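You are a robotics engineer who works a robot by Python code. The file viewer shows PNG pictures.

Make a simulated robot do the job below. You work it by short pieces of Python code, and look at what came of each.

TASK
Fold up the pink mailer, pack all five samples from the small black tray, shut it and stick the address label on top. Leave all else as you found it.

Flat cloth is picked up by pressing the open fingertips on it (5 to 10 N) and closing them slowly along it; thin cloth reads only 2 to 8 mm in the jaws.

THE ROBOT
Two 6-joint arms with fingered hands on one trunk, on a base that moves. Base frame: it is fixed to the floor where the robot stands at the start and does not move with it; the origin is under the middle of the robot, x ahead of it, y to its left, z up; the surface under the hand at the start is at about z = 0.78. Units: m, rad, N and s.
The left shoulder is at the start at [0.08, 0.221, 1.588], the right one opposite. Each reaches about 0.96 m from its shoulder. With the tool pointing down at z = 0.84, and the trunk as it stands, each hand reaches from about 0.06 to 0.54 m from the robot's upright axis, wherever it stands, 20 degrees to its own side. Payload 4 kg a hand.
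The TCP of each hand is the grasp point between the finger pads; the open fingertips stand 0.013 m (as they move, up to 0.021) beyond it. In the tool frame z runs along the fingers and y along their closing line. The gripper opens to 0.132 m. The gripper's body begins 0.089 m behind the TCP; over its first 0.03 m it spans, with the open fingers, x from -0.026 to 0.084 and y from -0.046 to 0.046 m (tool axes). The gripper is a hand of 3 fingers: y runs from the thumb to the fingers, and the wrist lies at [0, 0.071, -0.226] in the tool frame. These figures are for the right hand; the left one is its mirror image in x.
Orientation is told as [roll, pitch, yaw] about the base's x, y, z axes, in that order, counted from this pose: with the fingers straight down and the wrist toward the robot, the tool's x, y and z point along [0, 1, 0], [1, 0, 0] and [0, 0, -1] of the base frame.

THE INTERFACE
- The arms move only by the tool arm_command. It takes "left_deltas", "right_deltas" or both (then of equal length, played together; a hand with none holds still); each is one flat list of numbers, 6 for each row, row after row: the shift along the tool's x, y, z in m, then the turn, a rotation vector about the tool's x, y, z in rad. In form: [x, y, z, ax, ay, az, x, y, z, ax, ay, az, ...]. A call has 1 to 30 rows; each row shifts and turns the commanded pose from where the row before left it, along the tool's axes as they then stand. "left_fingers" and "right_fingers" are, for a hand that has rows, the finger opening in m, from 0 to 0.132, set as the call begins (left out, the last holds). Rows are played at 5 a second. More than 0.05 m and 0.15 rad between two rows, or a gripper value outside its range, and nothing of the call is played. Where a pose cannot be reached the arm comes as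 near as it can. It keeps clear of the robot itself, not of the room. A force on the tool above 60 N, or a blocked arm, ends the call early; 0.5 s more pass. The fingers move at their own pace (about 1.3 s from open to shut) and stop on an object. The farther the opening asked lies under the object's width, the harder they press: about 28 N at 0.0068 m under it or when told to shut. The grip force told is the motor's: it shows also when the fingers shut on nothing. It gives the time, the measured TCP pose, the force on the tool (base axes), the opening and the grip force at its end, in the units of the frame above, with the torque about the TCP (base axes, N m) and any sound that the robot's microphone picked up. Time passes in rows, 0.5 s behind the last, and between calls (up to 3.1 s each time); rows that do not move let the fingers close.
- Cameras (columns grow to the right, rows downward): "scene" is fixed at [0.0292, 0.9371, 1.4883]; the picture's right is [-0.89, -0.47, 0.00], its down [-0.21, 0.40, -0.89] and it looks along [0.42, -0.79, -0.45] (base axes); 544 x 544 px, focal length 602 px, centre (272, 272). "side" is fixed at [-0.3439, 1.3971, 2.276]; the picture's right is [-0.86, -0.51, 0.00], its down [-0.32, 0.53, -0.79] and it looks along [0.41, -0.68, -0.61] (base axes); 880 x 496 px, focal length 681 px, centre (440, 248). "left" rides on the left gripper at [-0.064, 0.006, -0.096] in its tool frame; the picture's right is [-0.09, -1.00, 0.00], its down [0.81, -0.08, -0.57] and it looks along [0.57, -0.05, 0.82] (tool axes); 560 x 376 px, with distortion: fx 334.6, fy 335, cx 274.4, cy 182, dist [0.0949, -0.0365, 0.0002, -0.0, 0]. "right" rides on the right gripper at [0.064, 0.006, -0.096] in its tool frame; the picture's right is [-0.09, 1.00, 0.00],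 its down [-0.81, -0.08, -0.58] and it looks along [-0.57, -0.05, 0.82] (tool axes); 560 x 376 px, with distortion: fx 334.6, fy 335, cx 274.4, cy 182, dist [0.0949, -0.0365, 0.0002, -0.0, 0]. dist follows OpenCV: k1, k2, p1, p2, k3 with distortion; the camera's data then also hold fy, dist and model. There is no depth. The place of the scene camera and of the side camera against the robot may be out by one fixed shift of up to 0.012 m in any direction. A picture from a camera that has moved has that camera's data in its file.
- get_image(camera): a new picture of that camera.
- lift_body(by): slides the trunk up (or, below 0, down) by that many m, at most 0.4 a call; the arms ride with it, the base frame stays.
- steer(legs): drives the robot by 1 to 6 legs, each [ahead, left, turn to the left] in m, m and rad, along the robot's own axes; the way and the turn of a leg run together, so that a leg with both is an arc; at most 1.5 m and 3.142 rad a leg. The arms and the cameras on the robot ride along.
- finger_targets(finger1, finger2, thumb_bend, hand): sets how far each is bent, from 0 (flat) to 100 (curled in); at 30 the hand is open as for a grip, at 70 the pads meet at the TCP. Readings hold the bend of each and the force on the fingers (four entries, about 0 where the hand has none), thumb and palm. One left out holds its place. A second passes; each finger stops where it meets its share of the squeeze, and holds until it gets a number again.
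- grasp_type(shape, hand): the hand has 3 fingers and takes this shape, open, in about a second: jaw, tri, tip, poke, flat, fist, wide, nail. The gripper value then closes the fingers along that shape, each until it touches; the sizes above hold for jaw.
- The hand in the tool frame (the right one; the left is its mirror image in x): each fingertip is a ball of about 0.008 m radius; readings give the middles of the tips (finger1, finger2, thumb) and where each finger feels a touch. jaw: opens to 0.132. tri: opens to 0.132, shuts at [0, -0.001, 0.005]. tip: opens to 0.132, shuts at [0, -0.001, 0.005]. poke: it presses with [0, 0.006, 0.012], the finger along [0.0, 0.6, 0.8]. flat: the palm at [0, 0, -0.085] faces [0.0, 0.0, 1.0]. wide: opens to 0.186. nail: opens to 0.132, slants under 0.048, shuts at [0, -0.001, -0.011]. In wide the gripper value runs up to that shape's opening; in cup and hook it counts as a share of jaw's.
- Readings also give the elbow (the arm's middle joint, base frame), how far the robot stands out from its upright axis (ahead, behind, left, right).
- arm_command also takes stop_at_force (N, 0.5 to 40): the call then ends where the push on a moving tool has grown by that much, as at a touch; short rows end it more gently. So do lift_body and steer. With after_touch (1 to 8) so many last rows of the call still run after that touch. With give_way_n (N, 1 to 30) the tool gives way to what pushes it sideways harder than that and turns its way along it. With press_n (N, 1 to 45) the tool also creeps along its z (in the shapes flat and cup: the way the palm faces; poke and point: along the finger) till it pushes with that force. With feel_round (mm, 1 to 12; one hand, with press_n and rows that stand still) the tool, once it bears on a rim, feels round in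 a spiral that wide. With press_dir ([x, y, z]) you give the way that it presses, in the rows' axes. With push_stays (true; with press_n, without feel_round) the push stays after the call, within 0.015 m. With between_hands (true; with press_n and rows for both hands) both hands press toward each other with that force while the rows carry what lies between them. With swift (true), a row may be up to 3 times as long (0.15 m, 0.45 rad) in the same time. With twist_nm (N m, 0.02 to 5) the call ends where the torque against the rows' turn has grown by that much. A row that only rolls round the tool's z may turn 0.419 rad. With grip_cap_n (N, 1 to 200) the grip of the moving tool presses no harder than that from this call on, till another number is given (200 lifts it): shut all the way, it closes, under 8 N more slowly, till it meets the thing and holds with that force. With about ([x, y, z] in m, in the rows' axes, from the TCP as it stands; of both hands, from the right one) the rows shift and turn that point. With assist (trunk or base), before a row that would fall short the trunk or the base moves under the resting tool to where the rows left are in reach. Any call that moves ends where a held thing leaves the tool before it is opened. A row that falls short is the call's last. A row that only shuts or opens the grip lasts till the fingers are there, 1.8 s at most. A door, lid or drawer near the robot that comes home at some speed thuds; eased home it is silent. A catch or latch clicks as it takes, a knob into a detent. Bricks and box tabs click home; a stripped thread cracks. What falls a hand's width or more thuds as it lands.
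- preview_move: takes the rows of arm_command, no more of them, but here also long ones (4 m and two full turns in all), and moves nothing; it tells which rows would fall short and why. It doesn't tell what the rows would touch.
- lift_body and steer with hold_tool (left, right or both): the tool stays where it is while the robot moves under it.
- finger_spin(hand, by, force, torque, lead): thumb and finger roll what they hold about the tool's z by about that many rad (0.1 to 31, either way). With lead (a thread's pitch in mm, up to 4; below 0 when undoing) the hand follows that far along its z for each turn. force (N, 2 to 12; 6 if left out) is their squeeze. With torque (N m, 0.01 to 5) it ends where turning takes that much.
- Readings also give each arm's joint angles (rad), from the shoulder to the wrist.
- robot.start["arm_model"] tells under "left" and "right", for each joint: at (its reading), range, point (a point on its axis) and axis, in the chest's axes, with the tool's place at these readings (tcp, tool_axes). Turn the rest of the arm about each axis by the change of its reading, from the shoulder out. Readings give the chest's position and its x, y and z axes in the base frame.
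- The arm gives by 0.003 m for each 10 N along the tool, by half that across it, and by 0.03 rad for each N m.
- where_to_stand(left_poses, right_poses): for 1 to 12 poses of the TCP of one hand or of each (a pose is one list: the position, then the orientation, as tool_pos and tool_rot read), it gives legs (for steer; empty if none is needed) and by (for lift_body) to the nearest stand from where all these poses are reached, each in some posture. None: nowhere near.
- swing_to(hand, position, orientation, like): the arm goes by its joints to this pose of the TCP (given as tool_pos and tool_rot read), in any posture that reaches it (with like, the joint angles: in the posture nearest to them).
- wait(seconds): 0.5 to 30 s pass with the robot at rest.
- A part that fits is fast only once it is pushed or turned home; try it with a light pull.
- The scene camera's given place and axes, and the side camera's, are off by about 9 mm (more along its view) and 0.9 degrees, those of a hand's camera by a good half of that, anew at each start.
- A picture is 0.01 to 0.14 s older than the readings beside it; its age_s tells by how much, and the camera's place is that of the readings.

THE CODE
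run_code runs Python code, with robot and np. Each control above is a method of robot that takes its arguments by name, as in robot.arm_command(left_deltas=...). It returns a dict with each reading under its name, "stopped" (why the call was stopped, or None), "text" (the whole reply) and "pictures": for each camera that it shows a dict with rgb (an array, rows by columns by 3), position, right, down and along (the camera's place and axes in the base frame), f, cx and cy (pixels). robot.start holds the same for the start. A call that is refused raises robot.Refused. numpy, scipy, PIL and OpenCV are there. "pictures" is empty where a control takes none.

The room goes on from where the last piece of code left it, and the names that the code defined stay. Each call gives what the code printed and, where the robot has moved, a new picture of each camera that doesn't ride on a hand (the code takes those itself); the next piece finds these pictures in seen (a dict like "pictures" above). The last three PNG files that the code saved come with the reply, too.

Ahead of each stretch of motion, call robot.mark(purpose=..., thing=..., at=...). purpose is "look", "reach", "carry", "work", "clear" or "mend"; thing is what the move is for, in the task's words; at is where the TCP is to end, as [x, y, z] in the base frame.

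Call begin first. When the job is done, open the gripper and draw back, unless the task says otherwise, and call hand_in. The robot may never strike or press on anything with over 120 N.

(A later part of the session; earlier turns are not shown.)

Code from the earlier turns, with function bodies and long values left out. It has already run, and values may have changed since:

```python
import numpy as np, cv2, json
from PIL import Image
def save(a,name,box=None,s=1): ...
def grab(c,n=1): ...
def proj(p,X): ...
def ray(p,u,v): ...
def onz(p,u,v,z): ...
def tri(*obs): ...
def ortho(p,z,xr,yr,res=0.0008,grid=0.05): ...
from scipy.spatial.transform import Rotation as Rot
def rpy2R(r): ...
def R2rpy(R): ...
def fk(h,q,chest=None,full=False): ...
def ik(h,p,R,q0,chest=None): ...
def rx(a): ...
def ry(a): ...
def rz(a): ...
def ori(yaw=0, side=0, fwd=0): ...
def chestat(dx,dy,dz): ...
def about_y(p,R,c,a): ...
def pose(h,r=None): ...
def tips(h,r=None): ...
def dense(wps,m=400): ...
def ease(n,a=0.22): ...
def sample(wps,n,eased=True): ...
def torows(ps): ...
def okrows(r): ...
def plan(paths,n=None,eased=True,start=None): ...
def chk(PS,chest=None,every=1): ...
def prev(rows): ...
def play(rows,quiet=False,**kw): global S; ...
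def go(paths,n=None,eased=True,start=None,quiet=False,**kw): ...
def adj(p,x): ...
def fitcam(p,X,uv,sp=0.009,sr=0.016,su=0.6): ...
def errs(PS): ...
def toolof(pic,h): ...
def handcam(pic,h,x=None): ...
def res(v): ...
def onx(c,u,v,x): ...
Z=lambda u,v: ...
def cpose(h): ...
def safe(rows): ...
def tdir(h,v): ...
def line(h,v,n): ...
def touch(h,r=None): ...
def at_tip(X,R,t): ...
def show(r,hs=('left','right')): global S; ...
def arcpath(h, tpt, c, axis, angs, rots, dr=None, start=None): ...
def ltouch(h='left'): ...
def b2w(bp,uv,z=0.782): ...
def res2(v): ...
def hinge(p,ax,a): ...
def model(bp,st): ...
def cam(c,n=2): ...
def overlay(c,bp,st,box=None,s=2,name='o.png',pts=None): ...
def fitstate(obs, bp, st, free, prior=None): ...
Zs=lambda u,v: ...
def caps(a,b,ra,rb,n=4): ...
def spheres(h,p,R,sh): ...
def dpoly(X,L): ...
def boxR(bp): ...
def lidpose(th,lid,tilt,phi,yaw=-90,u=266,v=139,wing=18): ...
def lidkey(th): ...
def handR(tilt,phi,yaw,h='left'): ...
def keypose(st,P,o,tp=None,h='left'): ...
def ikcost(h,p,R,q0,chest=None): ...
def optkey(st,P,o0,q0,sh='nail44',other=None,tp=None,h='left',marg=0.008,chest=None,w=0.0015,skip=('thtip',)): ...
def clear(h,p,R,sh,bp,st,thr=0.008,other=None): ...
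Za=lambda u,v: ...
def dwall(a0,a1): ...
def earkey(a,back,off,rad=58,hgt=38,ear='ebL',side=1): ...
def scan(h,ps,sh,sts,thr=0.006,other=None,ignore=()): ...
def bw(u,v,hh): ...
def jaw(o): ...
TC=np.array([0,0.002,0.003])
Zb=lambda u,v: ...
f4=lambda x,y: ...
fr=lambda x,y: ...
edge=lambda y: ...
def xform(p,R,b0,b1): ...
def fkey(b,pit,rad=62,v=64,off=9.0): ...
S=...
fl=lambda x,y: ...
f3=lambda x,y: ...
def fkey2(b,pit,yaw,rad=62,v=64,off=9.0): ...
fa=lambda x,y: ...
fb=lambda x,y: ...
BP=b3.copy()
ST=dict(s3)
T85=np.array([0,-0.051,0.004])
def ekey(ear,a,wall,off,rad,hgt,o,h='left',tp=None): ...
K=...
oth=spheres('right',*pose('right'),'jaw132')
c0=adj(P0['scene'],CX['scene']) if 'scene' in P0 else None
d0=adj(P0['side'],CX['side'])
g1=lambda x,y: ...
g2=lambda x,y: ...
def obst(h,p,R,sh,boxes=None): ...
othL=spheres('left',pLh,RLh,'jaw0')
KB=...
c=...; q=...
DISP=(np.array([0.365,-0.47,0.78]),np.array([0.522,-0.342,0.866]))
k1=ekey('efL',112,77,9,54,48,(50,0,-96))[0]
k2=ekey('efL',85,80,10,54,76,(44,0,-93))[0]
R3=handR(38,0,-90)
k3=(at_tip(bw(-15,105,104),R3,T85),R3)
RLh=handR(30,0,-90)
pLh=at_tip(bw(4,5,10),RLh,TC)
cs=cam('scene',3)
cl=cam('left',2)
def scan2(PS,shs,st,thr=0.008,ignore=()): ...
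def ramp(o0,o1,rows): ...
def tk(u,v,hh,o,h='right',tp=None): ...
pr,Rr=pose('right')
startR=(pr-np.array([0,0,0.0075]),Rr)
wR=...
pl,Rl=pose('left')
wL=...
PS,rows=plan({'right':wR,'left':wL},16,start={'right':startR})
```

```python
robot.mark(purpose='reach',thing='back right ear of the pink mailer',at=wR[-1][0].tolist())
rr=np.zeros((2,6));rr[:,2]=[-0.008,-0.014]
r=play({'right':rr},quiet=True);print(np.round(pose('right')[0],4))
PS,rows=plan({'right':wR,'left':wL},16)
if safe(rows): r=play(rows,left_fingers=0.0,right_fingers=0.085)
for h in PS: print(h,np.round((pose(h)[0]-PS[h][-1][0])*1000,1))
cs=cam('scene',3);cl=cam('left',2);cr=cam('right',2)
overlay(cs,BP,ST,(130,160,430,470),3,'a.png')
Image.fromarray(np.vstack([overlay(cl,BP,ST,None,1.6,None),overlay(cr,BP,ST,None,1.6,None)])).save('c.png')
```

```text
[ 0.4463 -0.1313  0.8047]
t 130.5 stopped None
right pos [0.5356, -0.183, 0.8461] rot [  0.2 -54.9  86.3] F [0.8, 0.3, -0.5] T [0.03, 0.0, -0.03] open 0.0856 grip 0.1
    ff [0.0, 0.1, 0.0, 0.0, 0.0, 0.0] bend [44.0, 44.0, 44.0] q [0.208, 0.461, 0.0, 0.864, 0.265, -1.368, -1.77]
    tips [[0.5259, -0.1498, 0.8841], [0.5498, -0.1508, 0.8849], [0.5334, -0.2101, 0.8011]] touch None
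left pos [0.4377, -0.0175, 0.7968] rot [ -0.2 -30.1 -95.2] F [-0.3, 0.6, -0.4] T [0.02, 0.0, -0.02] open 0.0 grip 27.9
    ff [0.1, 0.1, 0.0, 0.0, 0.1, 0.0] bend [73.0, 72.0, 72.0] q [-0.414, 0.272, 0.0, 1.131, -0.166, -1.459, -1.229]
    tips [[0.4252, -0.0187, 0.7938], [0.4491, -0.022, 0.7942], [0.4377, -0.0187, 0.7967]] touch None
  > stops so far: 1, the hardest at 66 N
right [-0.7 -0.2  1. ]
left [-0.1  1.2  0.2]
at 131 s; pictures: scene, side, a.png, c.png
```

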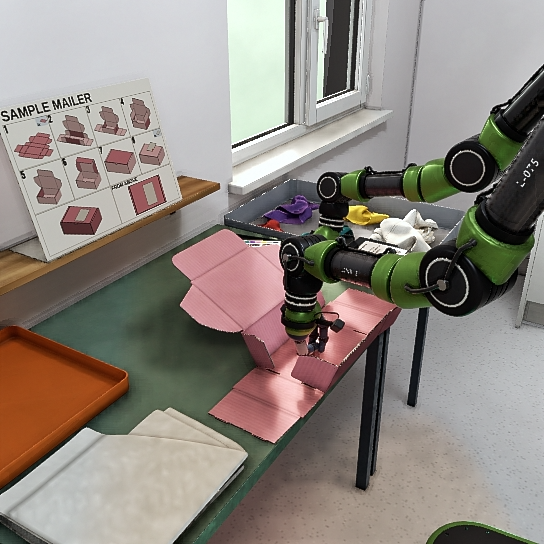

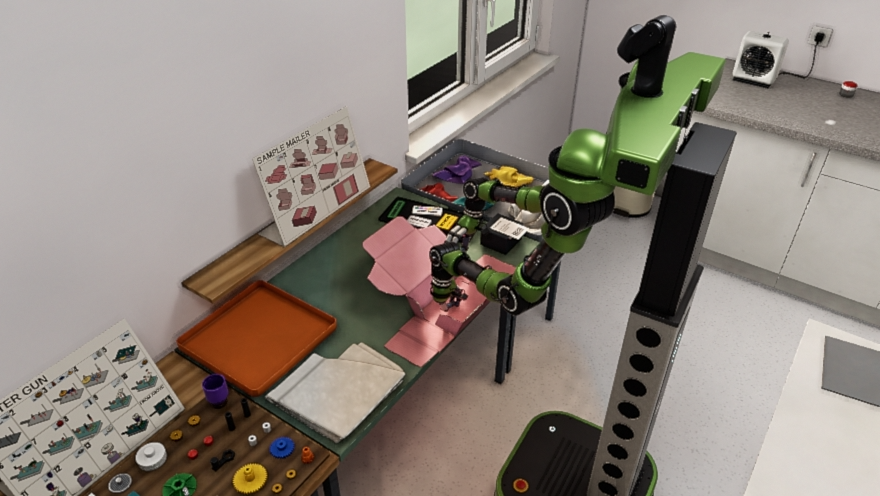

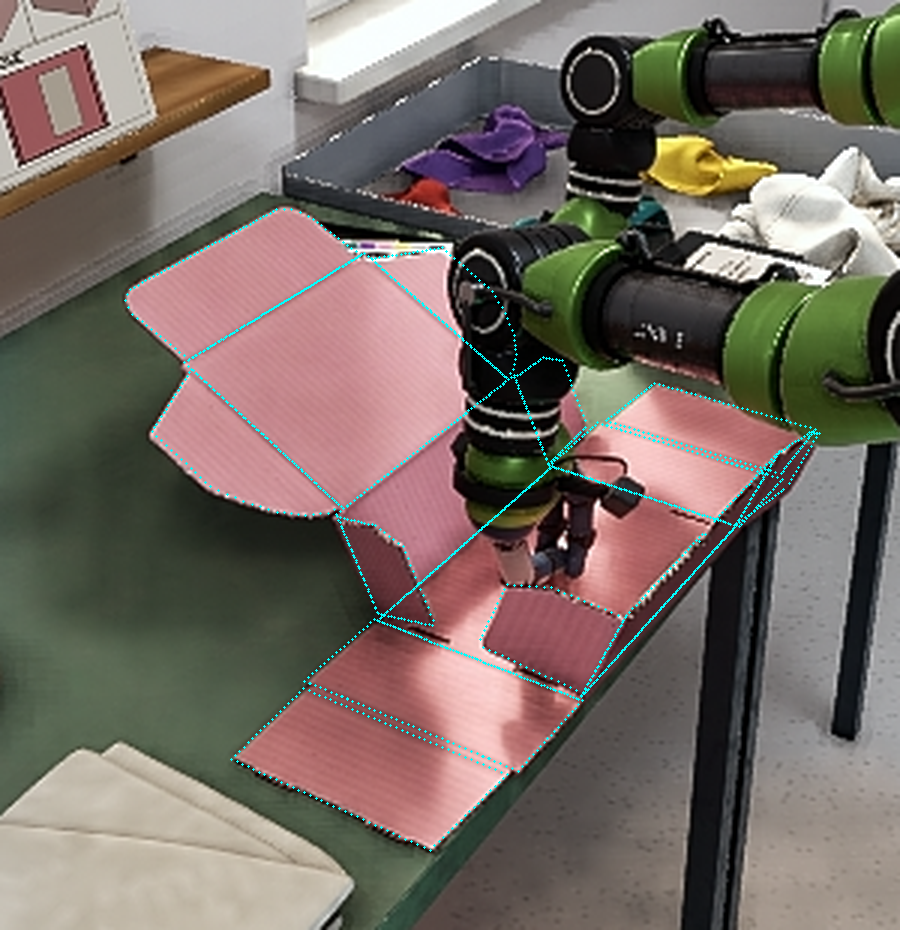

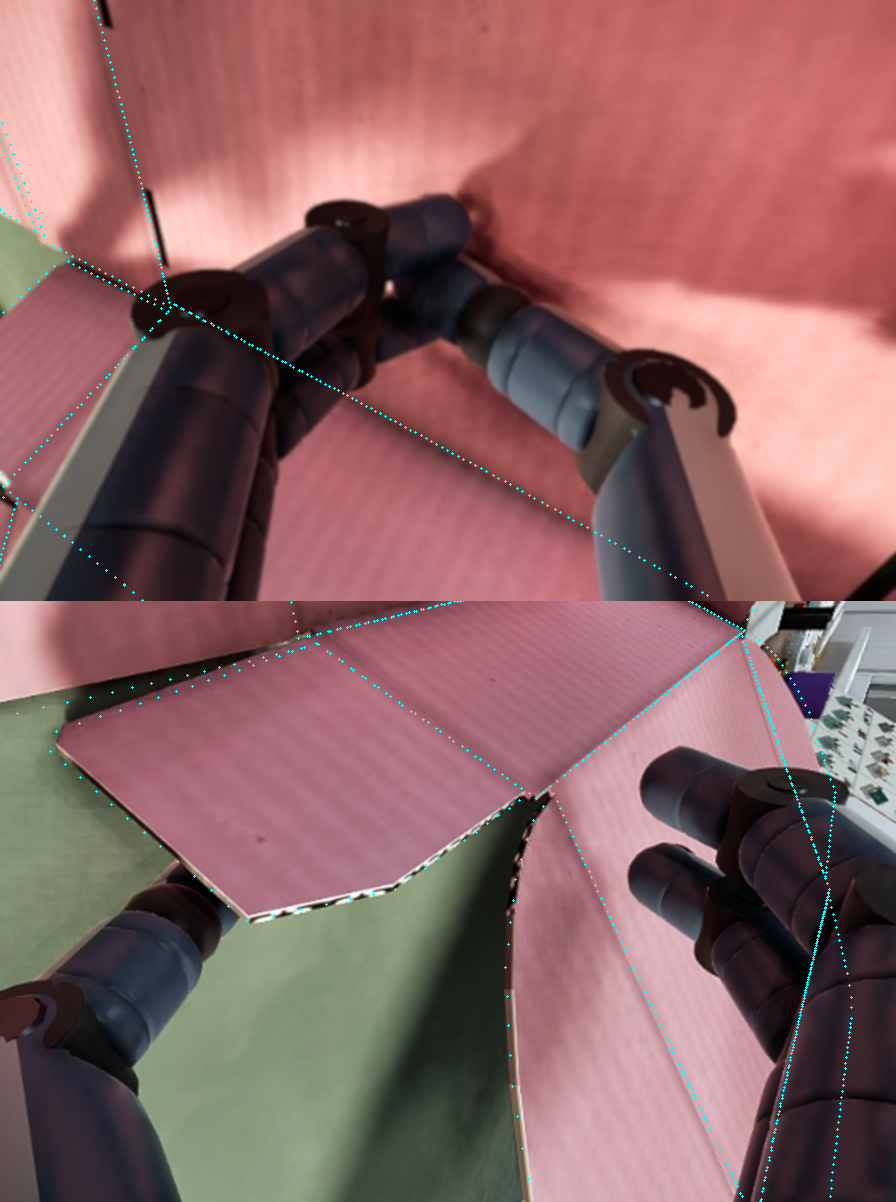

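```python
robot.mark(purpose='work',thing='floor of the pink mailer (hold it down)',at=pLh.tolist())
Rl=pose('left')[1];dn=Rl.T@np.array([0,0,-1.]);rr=np.zeros((5,6));rr[0,:3]=dn*0.004
r=play({'left':rr},press_n=20,press_dir=[float(x) for x in dn],push_stays=True)
KB=[(15,73,9,55,30,(55,0,-92)),(50,74,9,54,29,(55,0,-90)),(90,70,9,54,28,(54,0,-86)),(116,63,9,54,28,(53,0,-80)),(135,58,9,54,28,(52,0,-74))]
keys=[ekey('ebR',*k,h='right')[0] for k in KB]
PS,rows=plan({'right':keys},15)
w=scan2(PS,{'right':'jaw85','left':'jaw0'},ST,ignore=('ebR',))
if not r['stopped'] and 14<r['left_contact_force'][2]<28 and safe(rows):
    robot.mark(purpose='work',thing='back right ear of the pink mailer (fold in)',at=keys[-1][0].tolist())
    r=play(rows);show(S,('left',))
st=dict(ST,back=58,ebR=135)
cd=cam('side',3);cl=cam('left',2);cr=cam('right',2)
overlay(cd,BP,st,(340,200,560,380),4,'a.png')
Image.fromarray(np.vstack([overlay(cl,BP,st,None,1.6,None),overlay(cr,BP,st,None,1.6,None)])).save('c.png')
```

```text
t 132.9 stopped None
left pos [0.4378, -0.016, 0.7934] rot [ -0.1 -30.4 -95.3] F [-4.8, 5.3, 19.8] T [-0.1, 0.19, -0.08] open 0.0 grip 4.8
    ff [0.1, 0.1, 0.1, 0.0, 0.1, 0.0] bend [72.0, 72.0, 70.0] q [-0.407, 0.284, 0.0, 1.1, -0.161, -1.438, -1.236]
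    tips [[0.4255, -0.02, 0.7923], [0.449, -0.0232, 0.7925], [0.4374, -0.017, 0.7923]] touch None
  > stops so far: 1, the hardest at 66 N
  near: {}
t 137.4 stopped None
right pos [0.4881, -0.089, 0.8709] rot [  0.1 -51.9  68.8] F [0.0, 0.0, 1.0] T [-0.03, 0.06, 0.0] open 0.0842 grip 0.0
    ff [0.0, 0.0, 0.0, 0.0, 0.9, 0.0] bend [44.0, 44.0, 45.0] q [-0.014, 0.134, 0.0, 1.426, 0.192, -1.482, -1.19]
    tips [[0.4896, -0.0525, 0.9071], [0.5121, -0.0607, 0.9079], [0.4781, -0.1156, 0.8292]] touch [None, None, array([ 0.4829, -0.1139,  0.8192])]
  > stops so far: 1, the hardest at 66 N
t 137.4 stopped None
left pos [0.438, -0.0159, 0.7935] rot [ -0.1 -30.4 -95.3] F [-4.5, 2.8, 18.9] T [-0.13, 0.16, -0.07] open 0.0 grip 4.9
    ff [0.1, 0.0, 0.0, 0.1, 0.0, 0.0] bend [72.0, 71.0, 70.0] q [-0.405, 0.286, 0.0, 1.098, -0.161, -1.438, -1.237]
    tips [[0.4246, -0.0205, 0.7916], [0.4491, -0.0234, 0.7926], [0.4376, -0.0169, 0.7924]] touch None
  > stops so far: 1, the hardest at 66 N
at 137 s; pictures: scene, side, a.png, c.png
```

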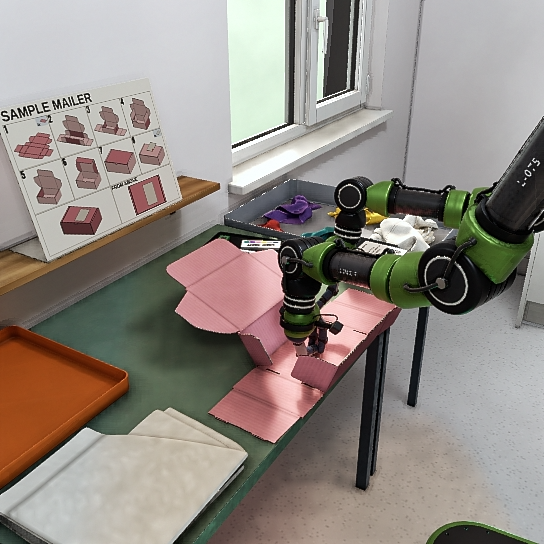

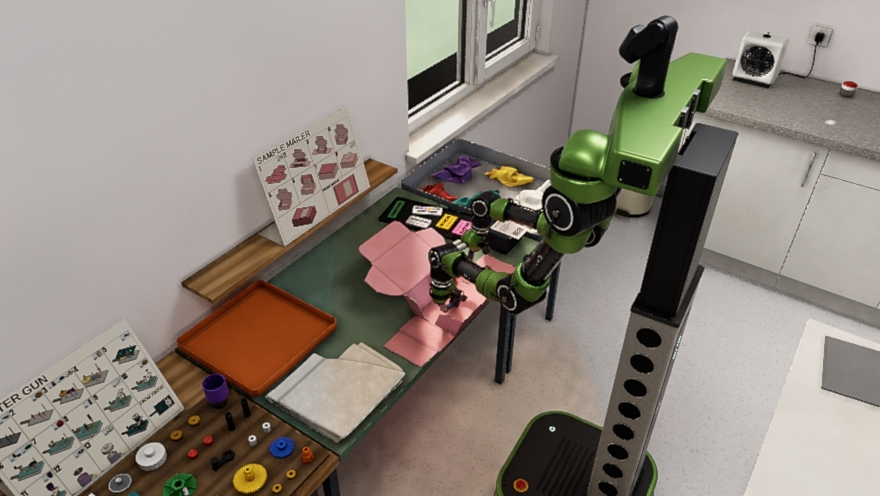

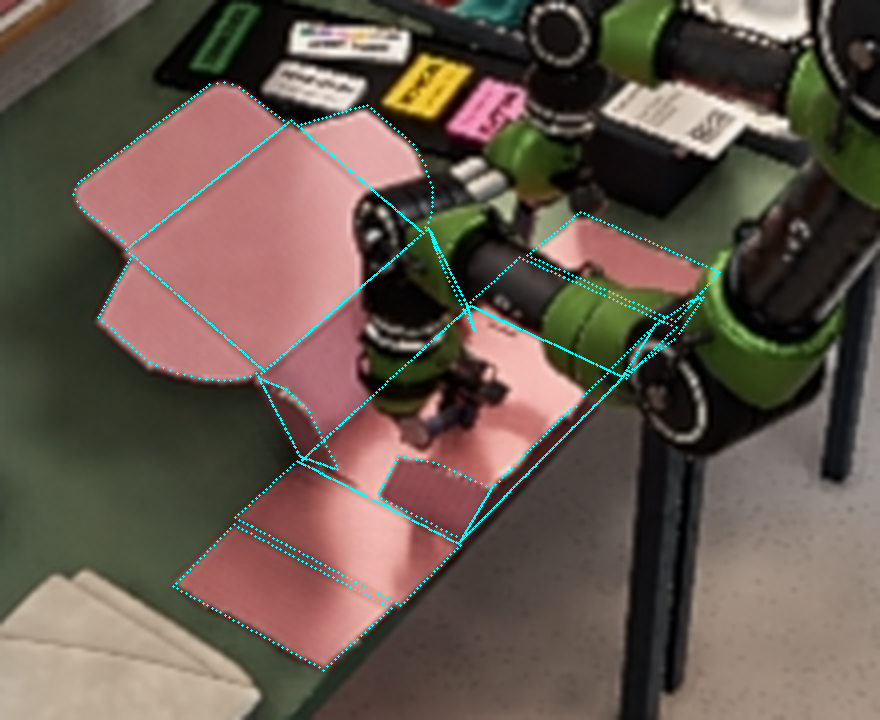

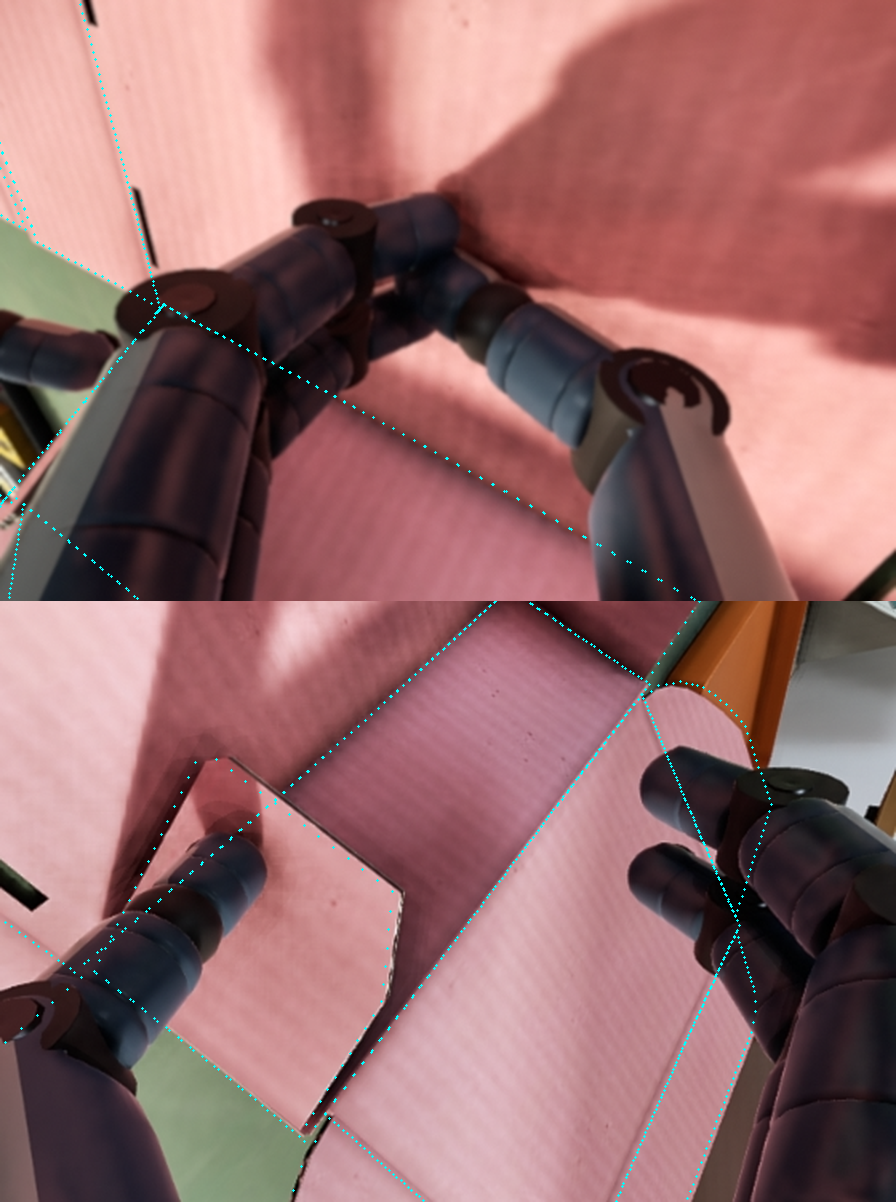

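```python
ST.update(back=59.,ebR=70.)
w1=[ekey('ebR',105,59,9,54,29,(53,0,-80),h='right')[0],ekey('ebR',62,59,12,56,32,(53,0,-84),h='right')[0],tk(-10,-200,52,(52,0,-80)),tk(-92,-218,42,(54,0,-68)),ekey('efR',-7,69,24,58,34,(55,0,-58),h='right')[0]]
KF=[(15,80,9,55,30,(55,0,-62)),(50,82,9,54,29,(55,0,-72)),(90,80,9,54,28,(54,0,-86)),(116,74,9,54,28,(53,0,-96)),(135,70,9,54,28,(52,0,-100))]
w2=[ekey('efR',*k,h='right')[0] for k in KF]
PS,rows=plan({'right':w1},15);print(len(rows['right']),safe(rows))
scan2(PS,{'right':'jaw85','left':'jaw0'},ST,ignore=('ebR',))
q=S['right_joint angles']
for p,R in w1+w2:
    c,q=ikcost('right',p,R,q);print(np.round(p,3),round(c,1),np.round(q,2))
for k,(p,R) in zip(KF,w2): print(clear('right',p,R,'jaw85',BP,dict(ST,efR=k[0],front=k[1]),thr=0.008,other=spheres('left',*pose('left'),'jaw0')))
PS,rows=plan({'right':w1+w2},28);print(len(rows['right']),safe(rows))
```

```text
15 True
  near: {('r', 'thtip', 'efR'): (4.9, 13)}
[ 0.475 -0.115  0.877] 0.0 [ 0.07  0.14  0.    1.43  0.22 -1.52 -1.37]
[ 0.48  -0.157  0.874] 0.0 [ 0.17  0.19  0.    1.35  0.23 -1.54 -1.54]
[ 0.412 -0.197  0.875] 0.0 [ 0.29  0.    0.    1.59  0.21 -1.6  -1.58]
[ 0.333 -0.211  0.866] 0.0 [ 0.43 -0.25  0.    1.8   0.24 -1.53 -1.52]
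[ 0.315 -0.164  0.846] 15.4 [ 0.27 -0.39  0.    1.84  0.25 -1.35 -1.23]
[ 0.355 -0.168  0.856] 0.0 [ 0.26 -0.27  0.    1.77  0.25 -1.43 -1.27]
[ 0.383 -0.155  0.859] 0.0 [ 0.22 -0.14  0.    1.67  0.26 -1.48 -1.39]
[ 0.397 -0.122  0.862] 0.0 [ 0.12 -0.03  0.    1.57  0.25 -1.53 -1.53]
[ 0.389 -0.096  0.866] 0.0 [ 0.04  0.01  0.    1.55  0.23 -1.57 -1.62]
[ 0.378 -0.078  0.865] 0.0 [-0.02  0.    0.    1.56  0.21 -1.58 -1.63]
[('th', 'efR', 7.1), ('thtip', 'efR', 0.0)]
[('thtip', 'efR', 0.0)]
[('thtip', 'efR', -0.0)]
[('thtip', 'efR', 0.0)]
[('thtip', 'efR', -0.0)]
28 True
at 137 s; pictures: scene, side
```

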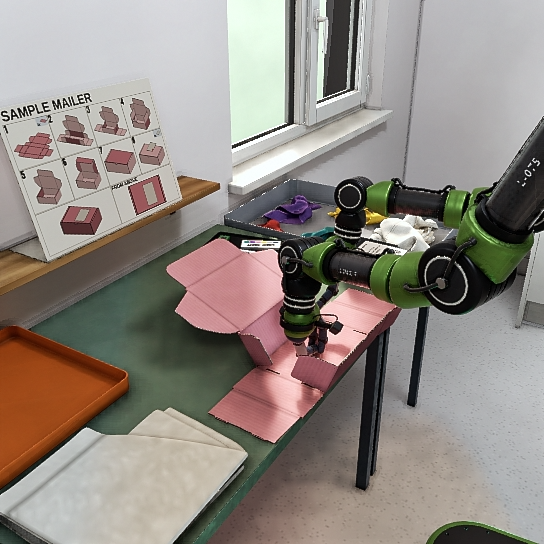

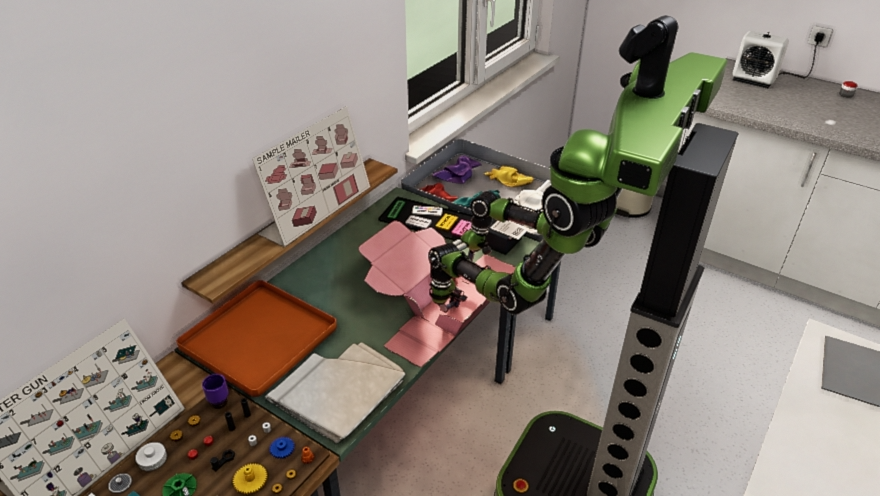

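```python
w1[3]=tk(-100,-221,42,(54,0,-68))
robot.mark(purpose='reach',thing='front right ear of the pink mailer',at=w1[-1][0].tolist())
PS,rows=plan({'right':w1},15)
r=play(rows)
cr=cam('right',2);im1=overlay(cr,BP,ST,None,1.6,None)
if not r['stopped'] and np.linalg.norm(pose('right')[0]-w1[-1][0])<0.004 and max(r['right_finger forces'])<0.5:
    robot.mark(purpose='work',thing='front right ear of the pink mailer (fold in)',at=w2[-1][0].tolist())
    PS,rows=plan({'right':w2},15);r=play(rows);show(S,('left',))
st=dict(ST,front=70,efR=135)
cs=cam('scene',3);cd=cam('side',3);cr=cam('right',2)
overlay(cd,BP,st,(340,200,560,380),4,'a.png');overlay(cs,BP,st,(130,160,430,470),3,'b.png')
Image.fromarray(np.vstack([im1,overlay(cr,BP,st,None,1.6,None)])).save('c.png')
```

```text
t 141.0 stopped None
right pos [0.3152, -0.1633, 0.8453] rot [ -0.3 -54.9  52.4] F [-0.7, 0.2, -0.1] T [0.01, -0.01, -0.01] open 0.0848 grip 0.0
    ff [0.0, 0.0, 0.0, 0.0, 0.1, 0.0] bend [44.0, 44.0, 44.0] q [0.258, -0.401, 0.0, 1.841, 0.244, -1.342, -1.211]
    tips [[0.3258, -0.1303, 0.8832], [0.3449, -0.1446, 0.8841], [0.2988, -0.1846, 0.801]] touch None
  > stops so far: 1, the hardest at 66 N
t 144.7 stopped None
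right pos [0.3784, -0.0767, 0.8642] rot [ -0.4 -52.4  94.9] F [0.7, -1.1, -0.9] T [-0.06, -0.04, 0.0] open 0.0823 grip 0.1
    ff [0.0, 0.0, 0.0, 0.0, 0.6, 0.0] bend [44.0, 44.0, 46.0] q [-0.017, -0.007, 0.0, 1.573, 0.215, -1.574, -1.63]
    tips [[0.3637, -0.0436, 0.9007], [0.3875, -0.0412, 0.9015], [0.3813, -0.1049, 0.8214]] touch [None, None, array([ 0.3752, -0.0999,  0.8164])]
  > stops so far: 1, the hardest at 66 N
t 144.7 stopped None
left pos [0.4386, -0.0167, 0.7927] rot [  0.  -30.4 -95.3] F [-3.3, 4.9, 18.4] T [-0.06, 0.13, -0.07] open 0.0 grip 3.9
    ff [0.1, 0.1, 0.0, 0.1, 0.0, 0.0] bend [72.0, 71.0, 70.0] q [-0.407, 0.286, 0.0, 1.098, -0.161, -1.438, -1.236]
    tips [[0.4252, -0.0213, 0.7908], [0.4498, -0.0242, 0.7918], [0.4382, -0.0177, 0.7916]] touch None
  > stops so far: 1, the hardest at 66 N
at 145 s; pictures: scene, side, a.png, b.png, c.png
```

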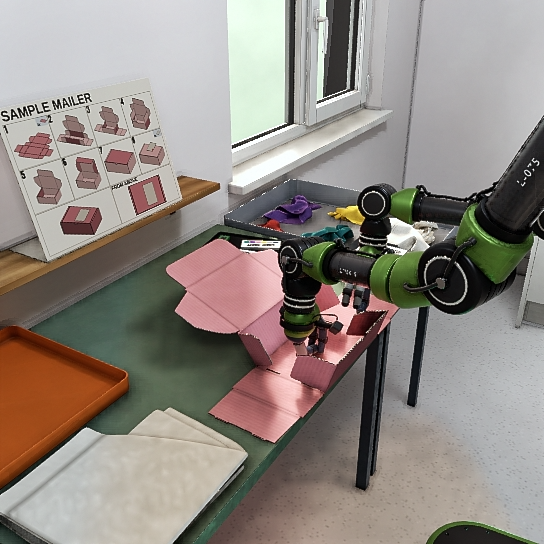

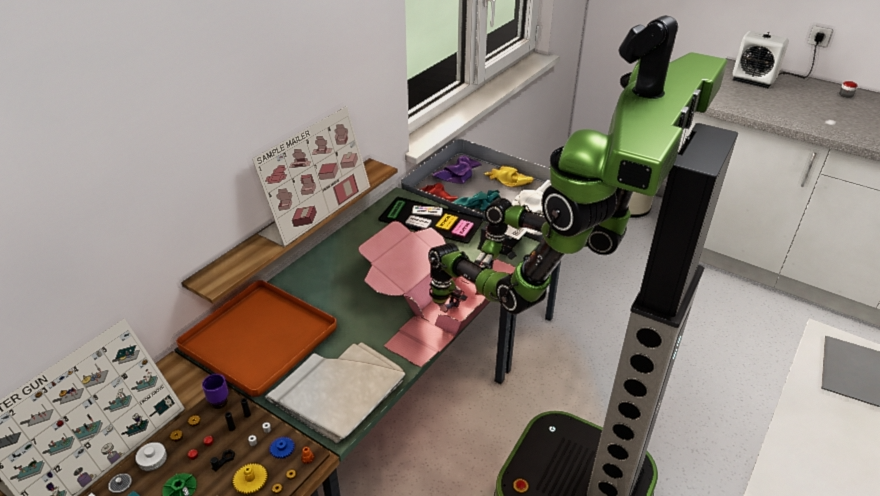

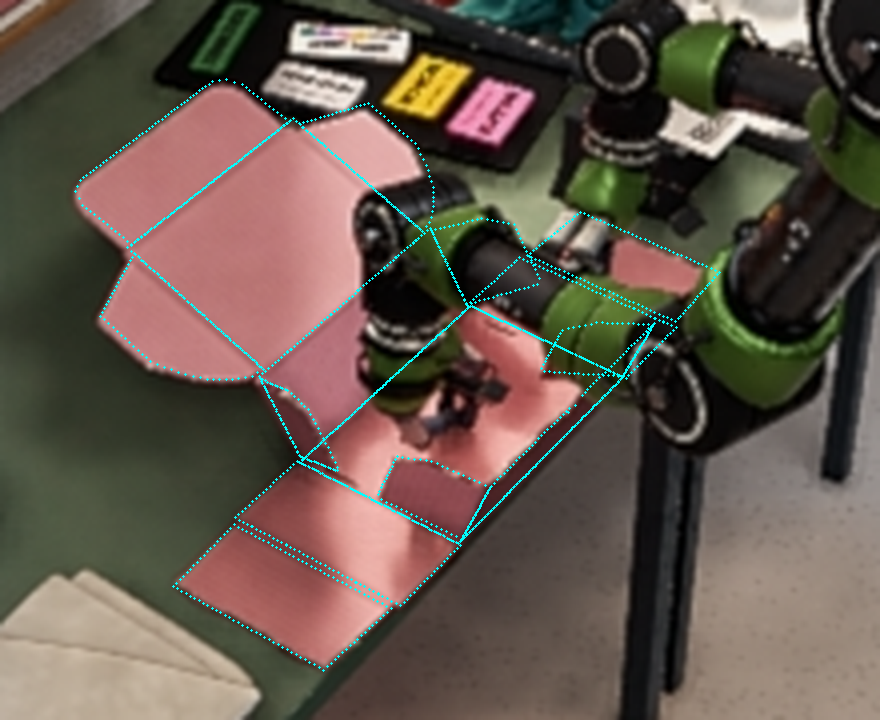

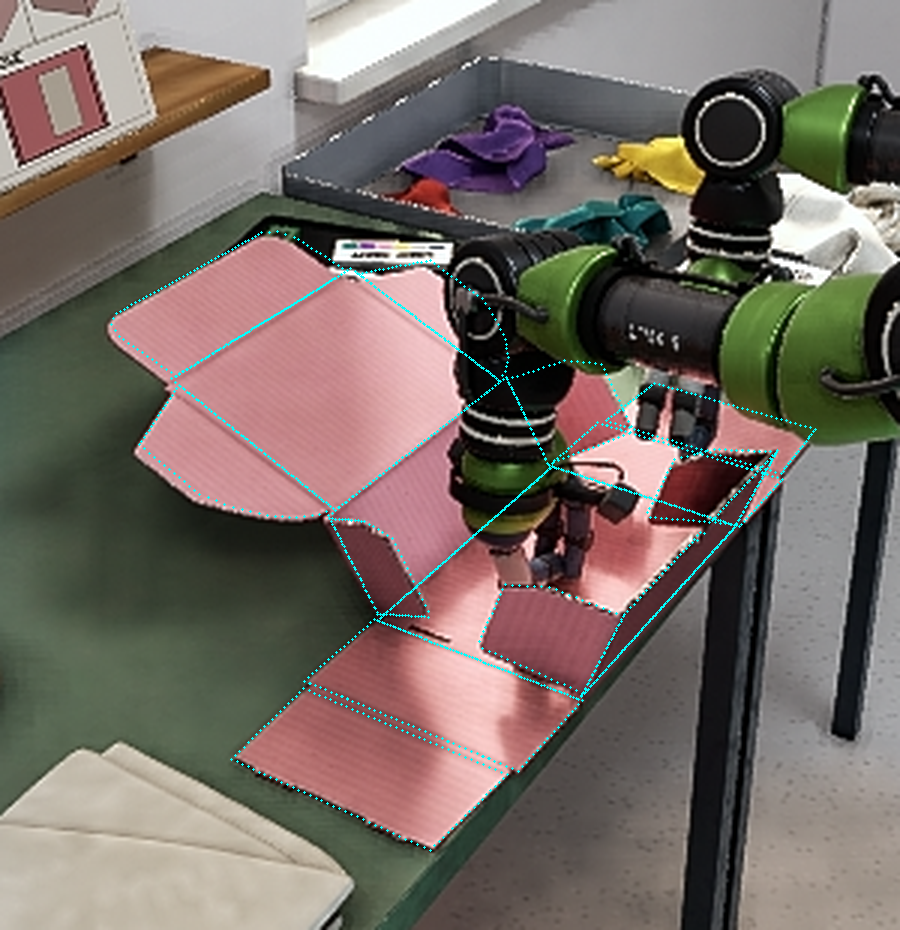

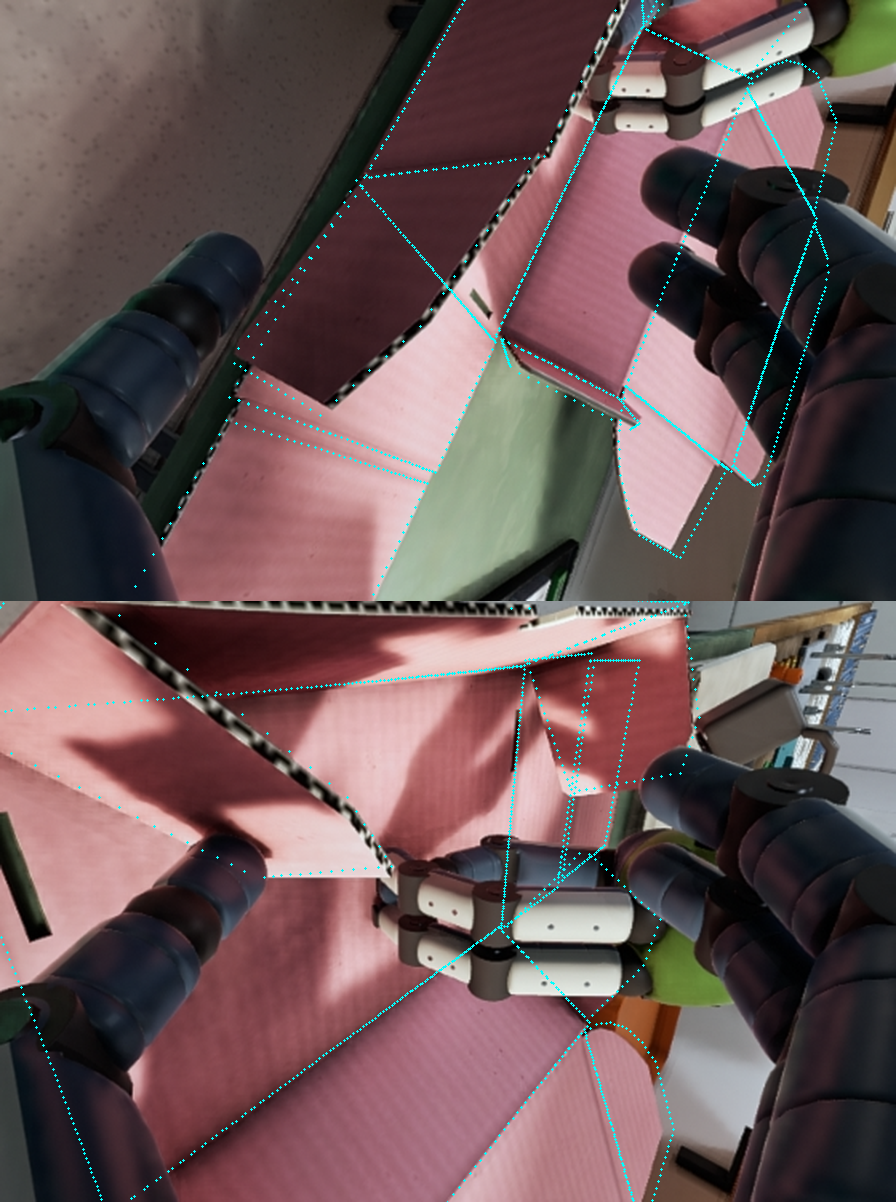

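```python
ST.update(back=58.,ebR=68.,efR=70.,front=80.)
def sidest(al,sg,n='R',**kw):
    s=dict(ST);s.update({'out'+n:al,'sp'+n:sg/2,'in'+n:sg/2});s.update(kw)
    for e in('eb'+n,'ef'+n):
        if e not in kw: s[e]=max(s[e],min(al,90) if al>70 else 0)
    return s
def pinchkey(al,sg,pit,psi,r=57,u=-64.5,h='right'):
    n='R' if h=='right' else 'L';s=-1 if h=='right' else 1
    st=sidest(al,sg,n);_,pt=model(BP,st);X=pt('in'+n,u,s*(204.5+r),0)
    R=boxR(BP)@rx(s*(al+sg))@rz(-s*psi)@ori(0,0,pit)
    return (at_tip(X,R,[0,0,0.0045]),R),st
def prev(h,ws):
    ps=[pose(h)]+list(ws);rows=[]
    for (p0,R0_),(p1,R1) in zip(ps[:-1],ps[1:]): rows+=list(R0_.T@(p1-p0))+list(Rot.from_matrix(R0_.T@R1).as_rotvec())
    return robot.preview_move(**{h+'_deltas':[float(x) for x in rows]})['text']
othL=spheres('left',*pose('left'),'jaw0')
for psi in (0,20,35):
    print('psi',psi);q=S['right_joint angles'];ws=[tk(-60,-190,50,(54,0,-75))]
    for al,sg,pit in [(0,0,70),(5,40,75),(8,85,85),(45,60,90),(86,28,95)]:
        (p,R),st=pinchkey(al,sg,pit,psi);c,q=ikcost('right',p,R,q);ws.append((p,R))
        print('  ',al,sg,np.round(p,3),round(c,1),np.round(q,2),np.round(fk('right',q,None,True)[2][3],2),[x for x in clear('right',p,R,'jaw0',BP,st,thr=0.008,other=othL) if x[1] not in('inR','table')],obst('right',p,R,'jaw0')[0])
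    print(prev('right',ws)[:600])
```

```text
psi 0
   0 0 [ 0.34  -0.28   0.783] 38.6 [ 0.29 -0.46  0.    1.53  0.18 -0.57 -0.31] [-0.12 -0.18  1.12] [] 46
   5 40 [ 0.341 -0.262  0.832] 0.0 [-0.44 -0.44  0.    1.5  -1.09 -1.1   0.83] [-0.1  -0.27  1.12] [] 67
   8 85 [ 0.345 -0.217  0.854] 0.0 [-0.73 -0.26  0.    1.11 -1.57 -1.62  0.68] [-0.04 -0.26  1.1 ] [] 110
   45 60 [ 0.349 -0.181  0.898] 0.0 [-0.81 -0.32  0.    1.28 -1.69 -1.68  0.4 ] [-0.05 -0.28  1.11] [] 142
   86 28 [ 0.355 -0.12   0.918] 0.0 [-0.95 -0.28  0.    1.32 -1.75 -1.73  0.16] [-0.03 -0.28  1.1 ] [] 200
right hand would fall short: row 2, 3, 4, 5, 6 (row 2: the arm would meet the robot's body; short by 0.057 m and 0.559 rad; another posture of the arm reaches the last pose; with assist the robot looks for a place from which the rows are in reach)
right fingertips at the last pose, as now bent (base frame): [[0.36, -0.081, 0.888], [0.361, -0.07, 0.91], [0.358, -0.168, 0.94]]
psi 20
   0 0 [ 0.34  -0.282  0.783] 0.0 [ 0.63 -0.38  0.    1.49  0.55 -0.84 -1.2 ] [-0.08 -0.16  1.11] [] 45
   5 40 [ 0.341 -0.263  0.833] 34.5 [-0.11 -0.52  0.    1.72 -0.81 -0.84  0.08] [-0.14 -0.24  1.13] [] 66
   8 85 [ 0.346 -0.217  0.855] 0.0 [-0.69 -0.38  0.    1.49 -1.37 -1.51  0.18] [-0.07 -0.29  1.11] [] 110
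   45 60 [ 0.349 -0.181  0.9  ] 0.0 [-0.82 -0.38  0.    1.59 -1.45 -1.64 -0.05] [-0.06 -0.3   1.11] [] 149
   86 28 [ 0.355 -0.119  0.92 ] 0.0 [-0.96 -0.3   0.    1.58 -1.49 -1.74 -0.24] [-0.03 -0.28  1.11] [] 210
right hand would fall short: row 3, 4, 5, 6 (row 3: the arm would meet the robot's body; short by 0.049 m and 0.681 rad; another posture of the arm reaches the last pose; with assist the robot looks for a place from which the rows are in reach)
right fingertips at the last pose, as now bent (base frame): [[0.356, -0.079, 0.89], [0.365, -0.07, 0.91], [0.358, -0.168, 0.939]]
psi 35
   0 0 [ 0.34  -0.283  0.783] 0.0 [ 0.75 -0.28  0.    1.41  0.58 -1.05 -1.54] [-0.04 -0.18  1.1 ] [] 42
   5 40 [ 0.342 -0.264  0.834] 58.7 [ 0.12 -0.51  0.    1.81 -0.47 -0.84 -0.59] [-0.14 -0.2   1.13] [] 66
   8 85 [ 0.346 -0.217  0.856] 0.0 [-0.6  -0.4   0.    1.67 -1.2  -1.49 -0.2 ] [-0.08 -0.28  1.11] [] 108
   45 60 [ 0.35  -0.18   0.901] 0.0 [-0.76 -0.36  0.    1.74 -1.28 -1.66 -0.38] [-0.06 -0.29  1.11] [] 153
   86 28 [ 0.356 -0.119  0.921] 0.0 [-0.91 -0.26  0.    1.7  -1.33 -1.8  -0.52] [-0.03 -0.27  1.1 ] [] 215
right hand would fall short: row 3, 4, 5, 6 (row 3: the arm would meet the robot's body; short by 0.031 m and 0.419 rad; another posture of the arm reaches the last pose; with assist the robot looks for a place from which the rows are in reach)
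right fingertips at the last pose, as now bent (base frame): [[0.353, -0.078, 0.892], [0.368, -0.07, 0.91], [0.357, -0.168, 0.938]]
at 145 s; pictures: scene, side
```

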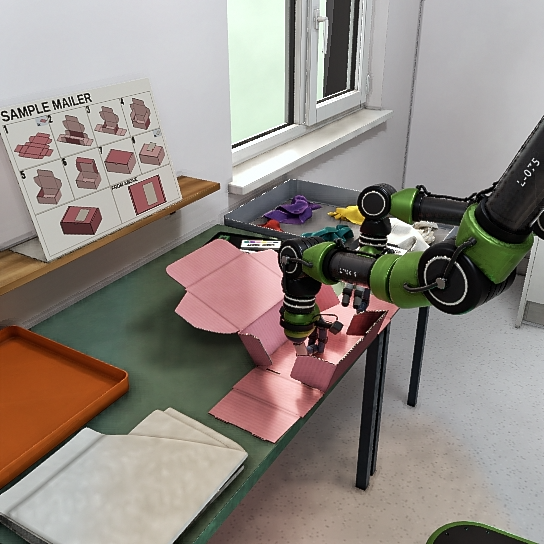

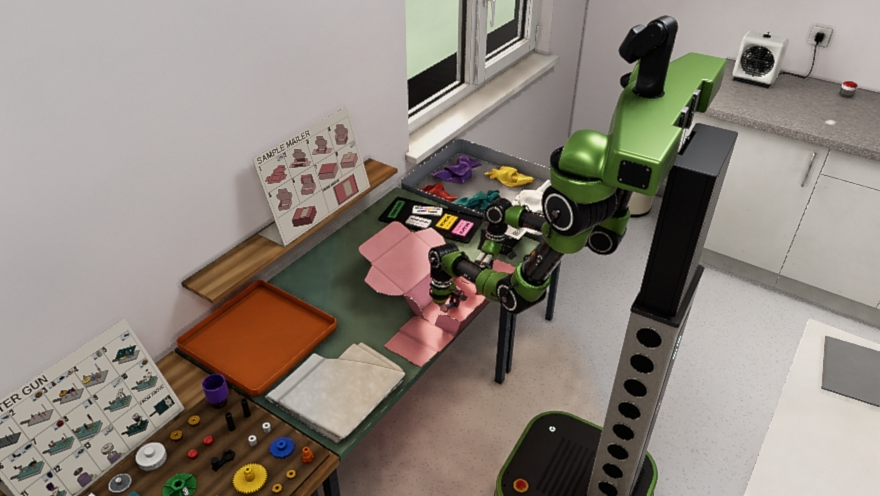

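```python
for psi,pits in ((45,(58,58,65,72,78)),(45,(52,52,62,72,78)),(55,(60,58,65,72,78)),(35,(55,52,60,72,80))):
    print('psi',psi,pits);q=S['right_joint angles'];ws=[tk(-60,-190,50,(54,0,-75))]
    path=[(0,0),(2,20),(4,40),(6,60),(8,85),(45,60),(86,28)];pp_=np.interp(range(7),[0,2,4,5,6],pits)
    for (al,sg),pit in zip(path,pp_):
        (p,R),st=pinchkey(al,sg,pit,psi);c,q=ikcost('right',p,R,q);ws.append((p,R))
        print('  ',al,sg,round(c,1),np.round(q,2),np.round(fk('right',q,None,True)[2][3],3),[x for x in clear('right',p,R,'jaw0',BP,st,thr=0.008,other=othL) if x[1] not in('inR','table')],obst('right',p,R,'jaw0')[0])
    print(prev('right',ws)[:260])
```

```text
psi 45 (58, 58, 65, 72, 78)
   0 0 0.0 [ 0.65 -0.23  0.    1.49  0.33 -1.21 -1.44] [-0.03  -0.191  1.101] [] 38
   2 20 1.0 [ 0.35 -0.36  0.    1.76 -0.1  -1.15 -1.05] [-0.081 -0.187  1.11 ] [] 52
   4 40 16.0 [-0.05 -0.38  0.    1.84 -0.58 -1.34 -0.62] [-0.096 -0.226  1.113] [] 66
   6 60 0.0 [-0.39 -0.33  0.    1.76 -0.89 -1.6  -0.41] [-0.07  -0.252  1.108] [] 87
   8 85 0.0 [-0.66 -0.17  0.    1.47 -1.18 -1.91 -0.36] [-0.012 -0.236  1.099] [] 119
   45 60 17.1 [-0.78 -0.15  0.    1.53 -1.31 -2.01 -0.53] [-0.003 -0.232  1.099] [] 157
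   86 28 33.2 [-0.88 -0.08  0.    1.5  -1.38 -2.01 -0.65] [ 0.013 -0.215  1.098] [] 219
right hand would fall short: row 8 (row 8: joint 5 at its end (1 is at the shoulder); short by 0.066 m and 0.105 rad; the last pose is in reach with the trunk moved by 0.1 m; with assist the robot looks for a place from which the rows are in reach)
right finge
psi 45 (52, 52, 62, 72, 78)
   0 0 0.0 [ 0.58 -0.23  0.    1.54  0.21 -1.26 -1.32] [-0.032 -0.194  1.101] [] 38
   2 20 0.0 [ 0.26 -0.34  0.    1.77 -0.21 -1.26 -0.93] [-0.077 -0.197  1.109] [] 52
   4 40 0.0 [-0.13 -0.34  0.    1.81 -0.63 -1.48 -0.56] [-0.079 -0.232  1.109] [] 66
   6 60 0.0 [-0.42 -0.28  0.    1.72 -0.92 -1.7  -0.39] [-0.054 -0.248  1.104] [] 88
   8 85 6.5 [-0.67 -0.13  0.    1.42 -1.19 -1.96 -0.34] [-1.000e-03 -2.280e-01  1.098e+00] [] 119
   45 60 17.1 [-0.78 -0.15  0.    1.53 -1.31 -2.01 -0.53] [-0.003 -0.232  1.099] [] 157
   86 28 33.2 [-0.88 -0.08  0.    1.5  -1.38 -2.01 -0.65] [ 0.013 -0.215  1.098] [] 219
right hand would fall short: row 8 (row 8: joint 5 at its end (1 is at the shoulder); short by 0.066 m and 0.105 rad; the last pose is in reach with the trunk moved by 0.1 m; with assist the robot looks for a place from which the rows are in reach)
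right finge
psi 55 (60, 58, 65, 72, 78)
   0 0 0.0 [ 0.69 -0.15  0.    1.41  0.37 -1.27 -1.66] [-0.006 -0.208  1.099] [] 33
   2 20 0.0 [ 0.41 -0.3   0.    1.73 -0.05 -1.22 -1.29] [-0.06  -0.191  1.105] [] 49
   4 40 0.1 [ 0.01 -0.34  0.    1.84 -0.52 -1.38 -0.87] [-0.08  -0.219  1.109] [] 61
   6 60 0.0 [-0.32 -0.29  0.    1.79 -0.85 -1.63 -0.66] [-0.06  -0.243  1.105] [] 83
   8 85 0.0 [-0.61 -0.14  0.    1.5  -1.15 -1.93 -0.58] [-0.003 -0.229  1.098] [] 118
   45 60 21.7 [-0.72 -0.12  0.    1.56 -1.27 -2.01 -0.73] [ 0.004 -0.224  1.098] [] 158
   86 28 40.8 [-0.83 -0.05  0.    1.54 -1.33 -2.01 -0.83] [ 0.021 -0.206  1.099] [] 220
right hand would fall short: row 7, 8 (row 7: joint 5 at its end (1 is at the shoulder); short by 0.019 m and 0.035 rad; the last pose is in reach with the trunk moved by -0.4 m; with assist the robot looks for a place from which the rows are in reach)
right f
psi 35 (55, 52, 60, 72, 80)
   0 0 0.0 [ 0.58 -0.29  0.    1.57  0.25 -1.17 -1.18] [-0.051 -0.181  1.105] [] 41
   2 20 14.9 [ 0.22 -0.39  0.    1.78 -0.23 -1.18 -0.7 ] [-0.095 -0.197  1.113] [] 51
   4 40 5.9 [-0.2  -0.36  0.    1.79 -0.67 -1.47 -0.3 ] [-0.086 -0.239  1.111] [] 66
   6 60 0.0 [-0.49 -0.29  0.    1.66 -0.95 -1.72 -0.14] [-0.053 -0.253  1.105] [] 87
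   8 85 12.2 [-0.71 -0.12  0.    1.32 -1.21 -1.99 -0.11] [ 0.003 -0.225  1.098] [] 119
   45 60 14.1 [-0.82 -0.17  0.    1.47 -1.35 -2.   -0.32] [-0.009 -0.239  1.099] [] 156
   86 28 22.0 [-0.94 -0.11  0.    1.47 -1.42 -2.01 -0.47] [ 0.006 -0.224  1.098] [] 218
right hand would fall short: row 8 (row 8: joint 5 at its end (1 is at the shoulder); short by 0.055 m and 0.105 rad; the last pose is in reach with the trunk moved by 0.1 m; with assist the robot looks for a place from which the rows are in reach)
right finge
at 145 s; pictures: scene, side
```

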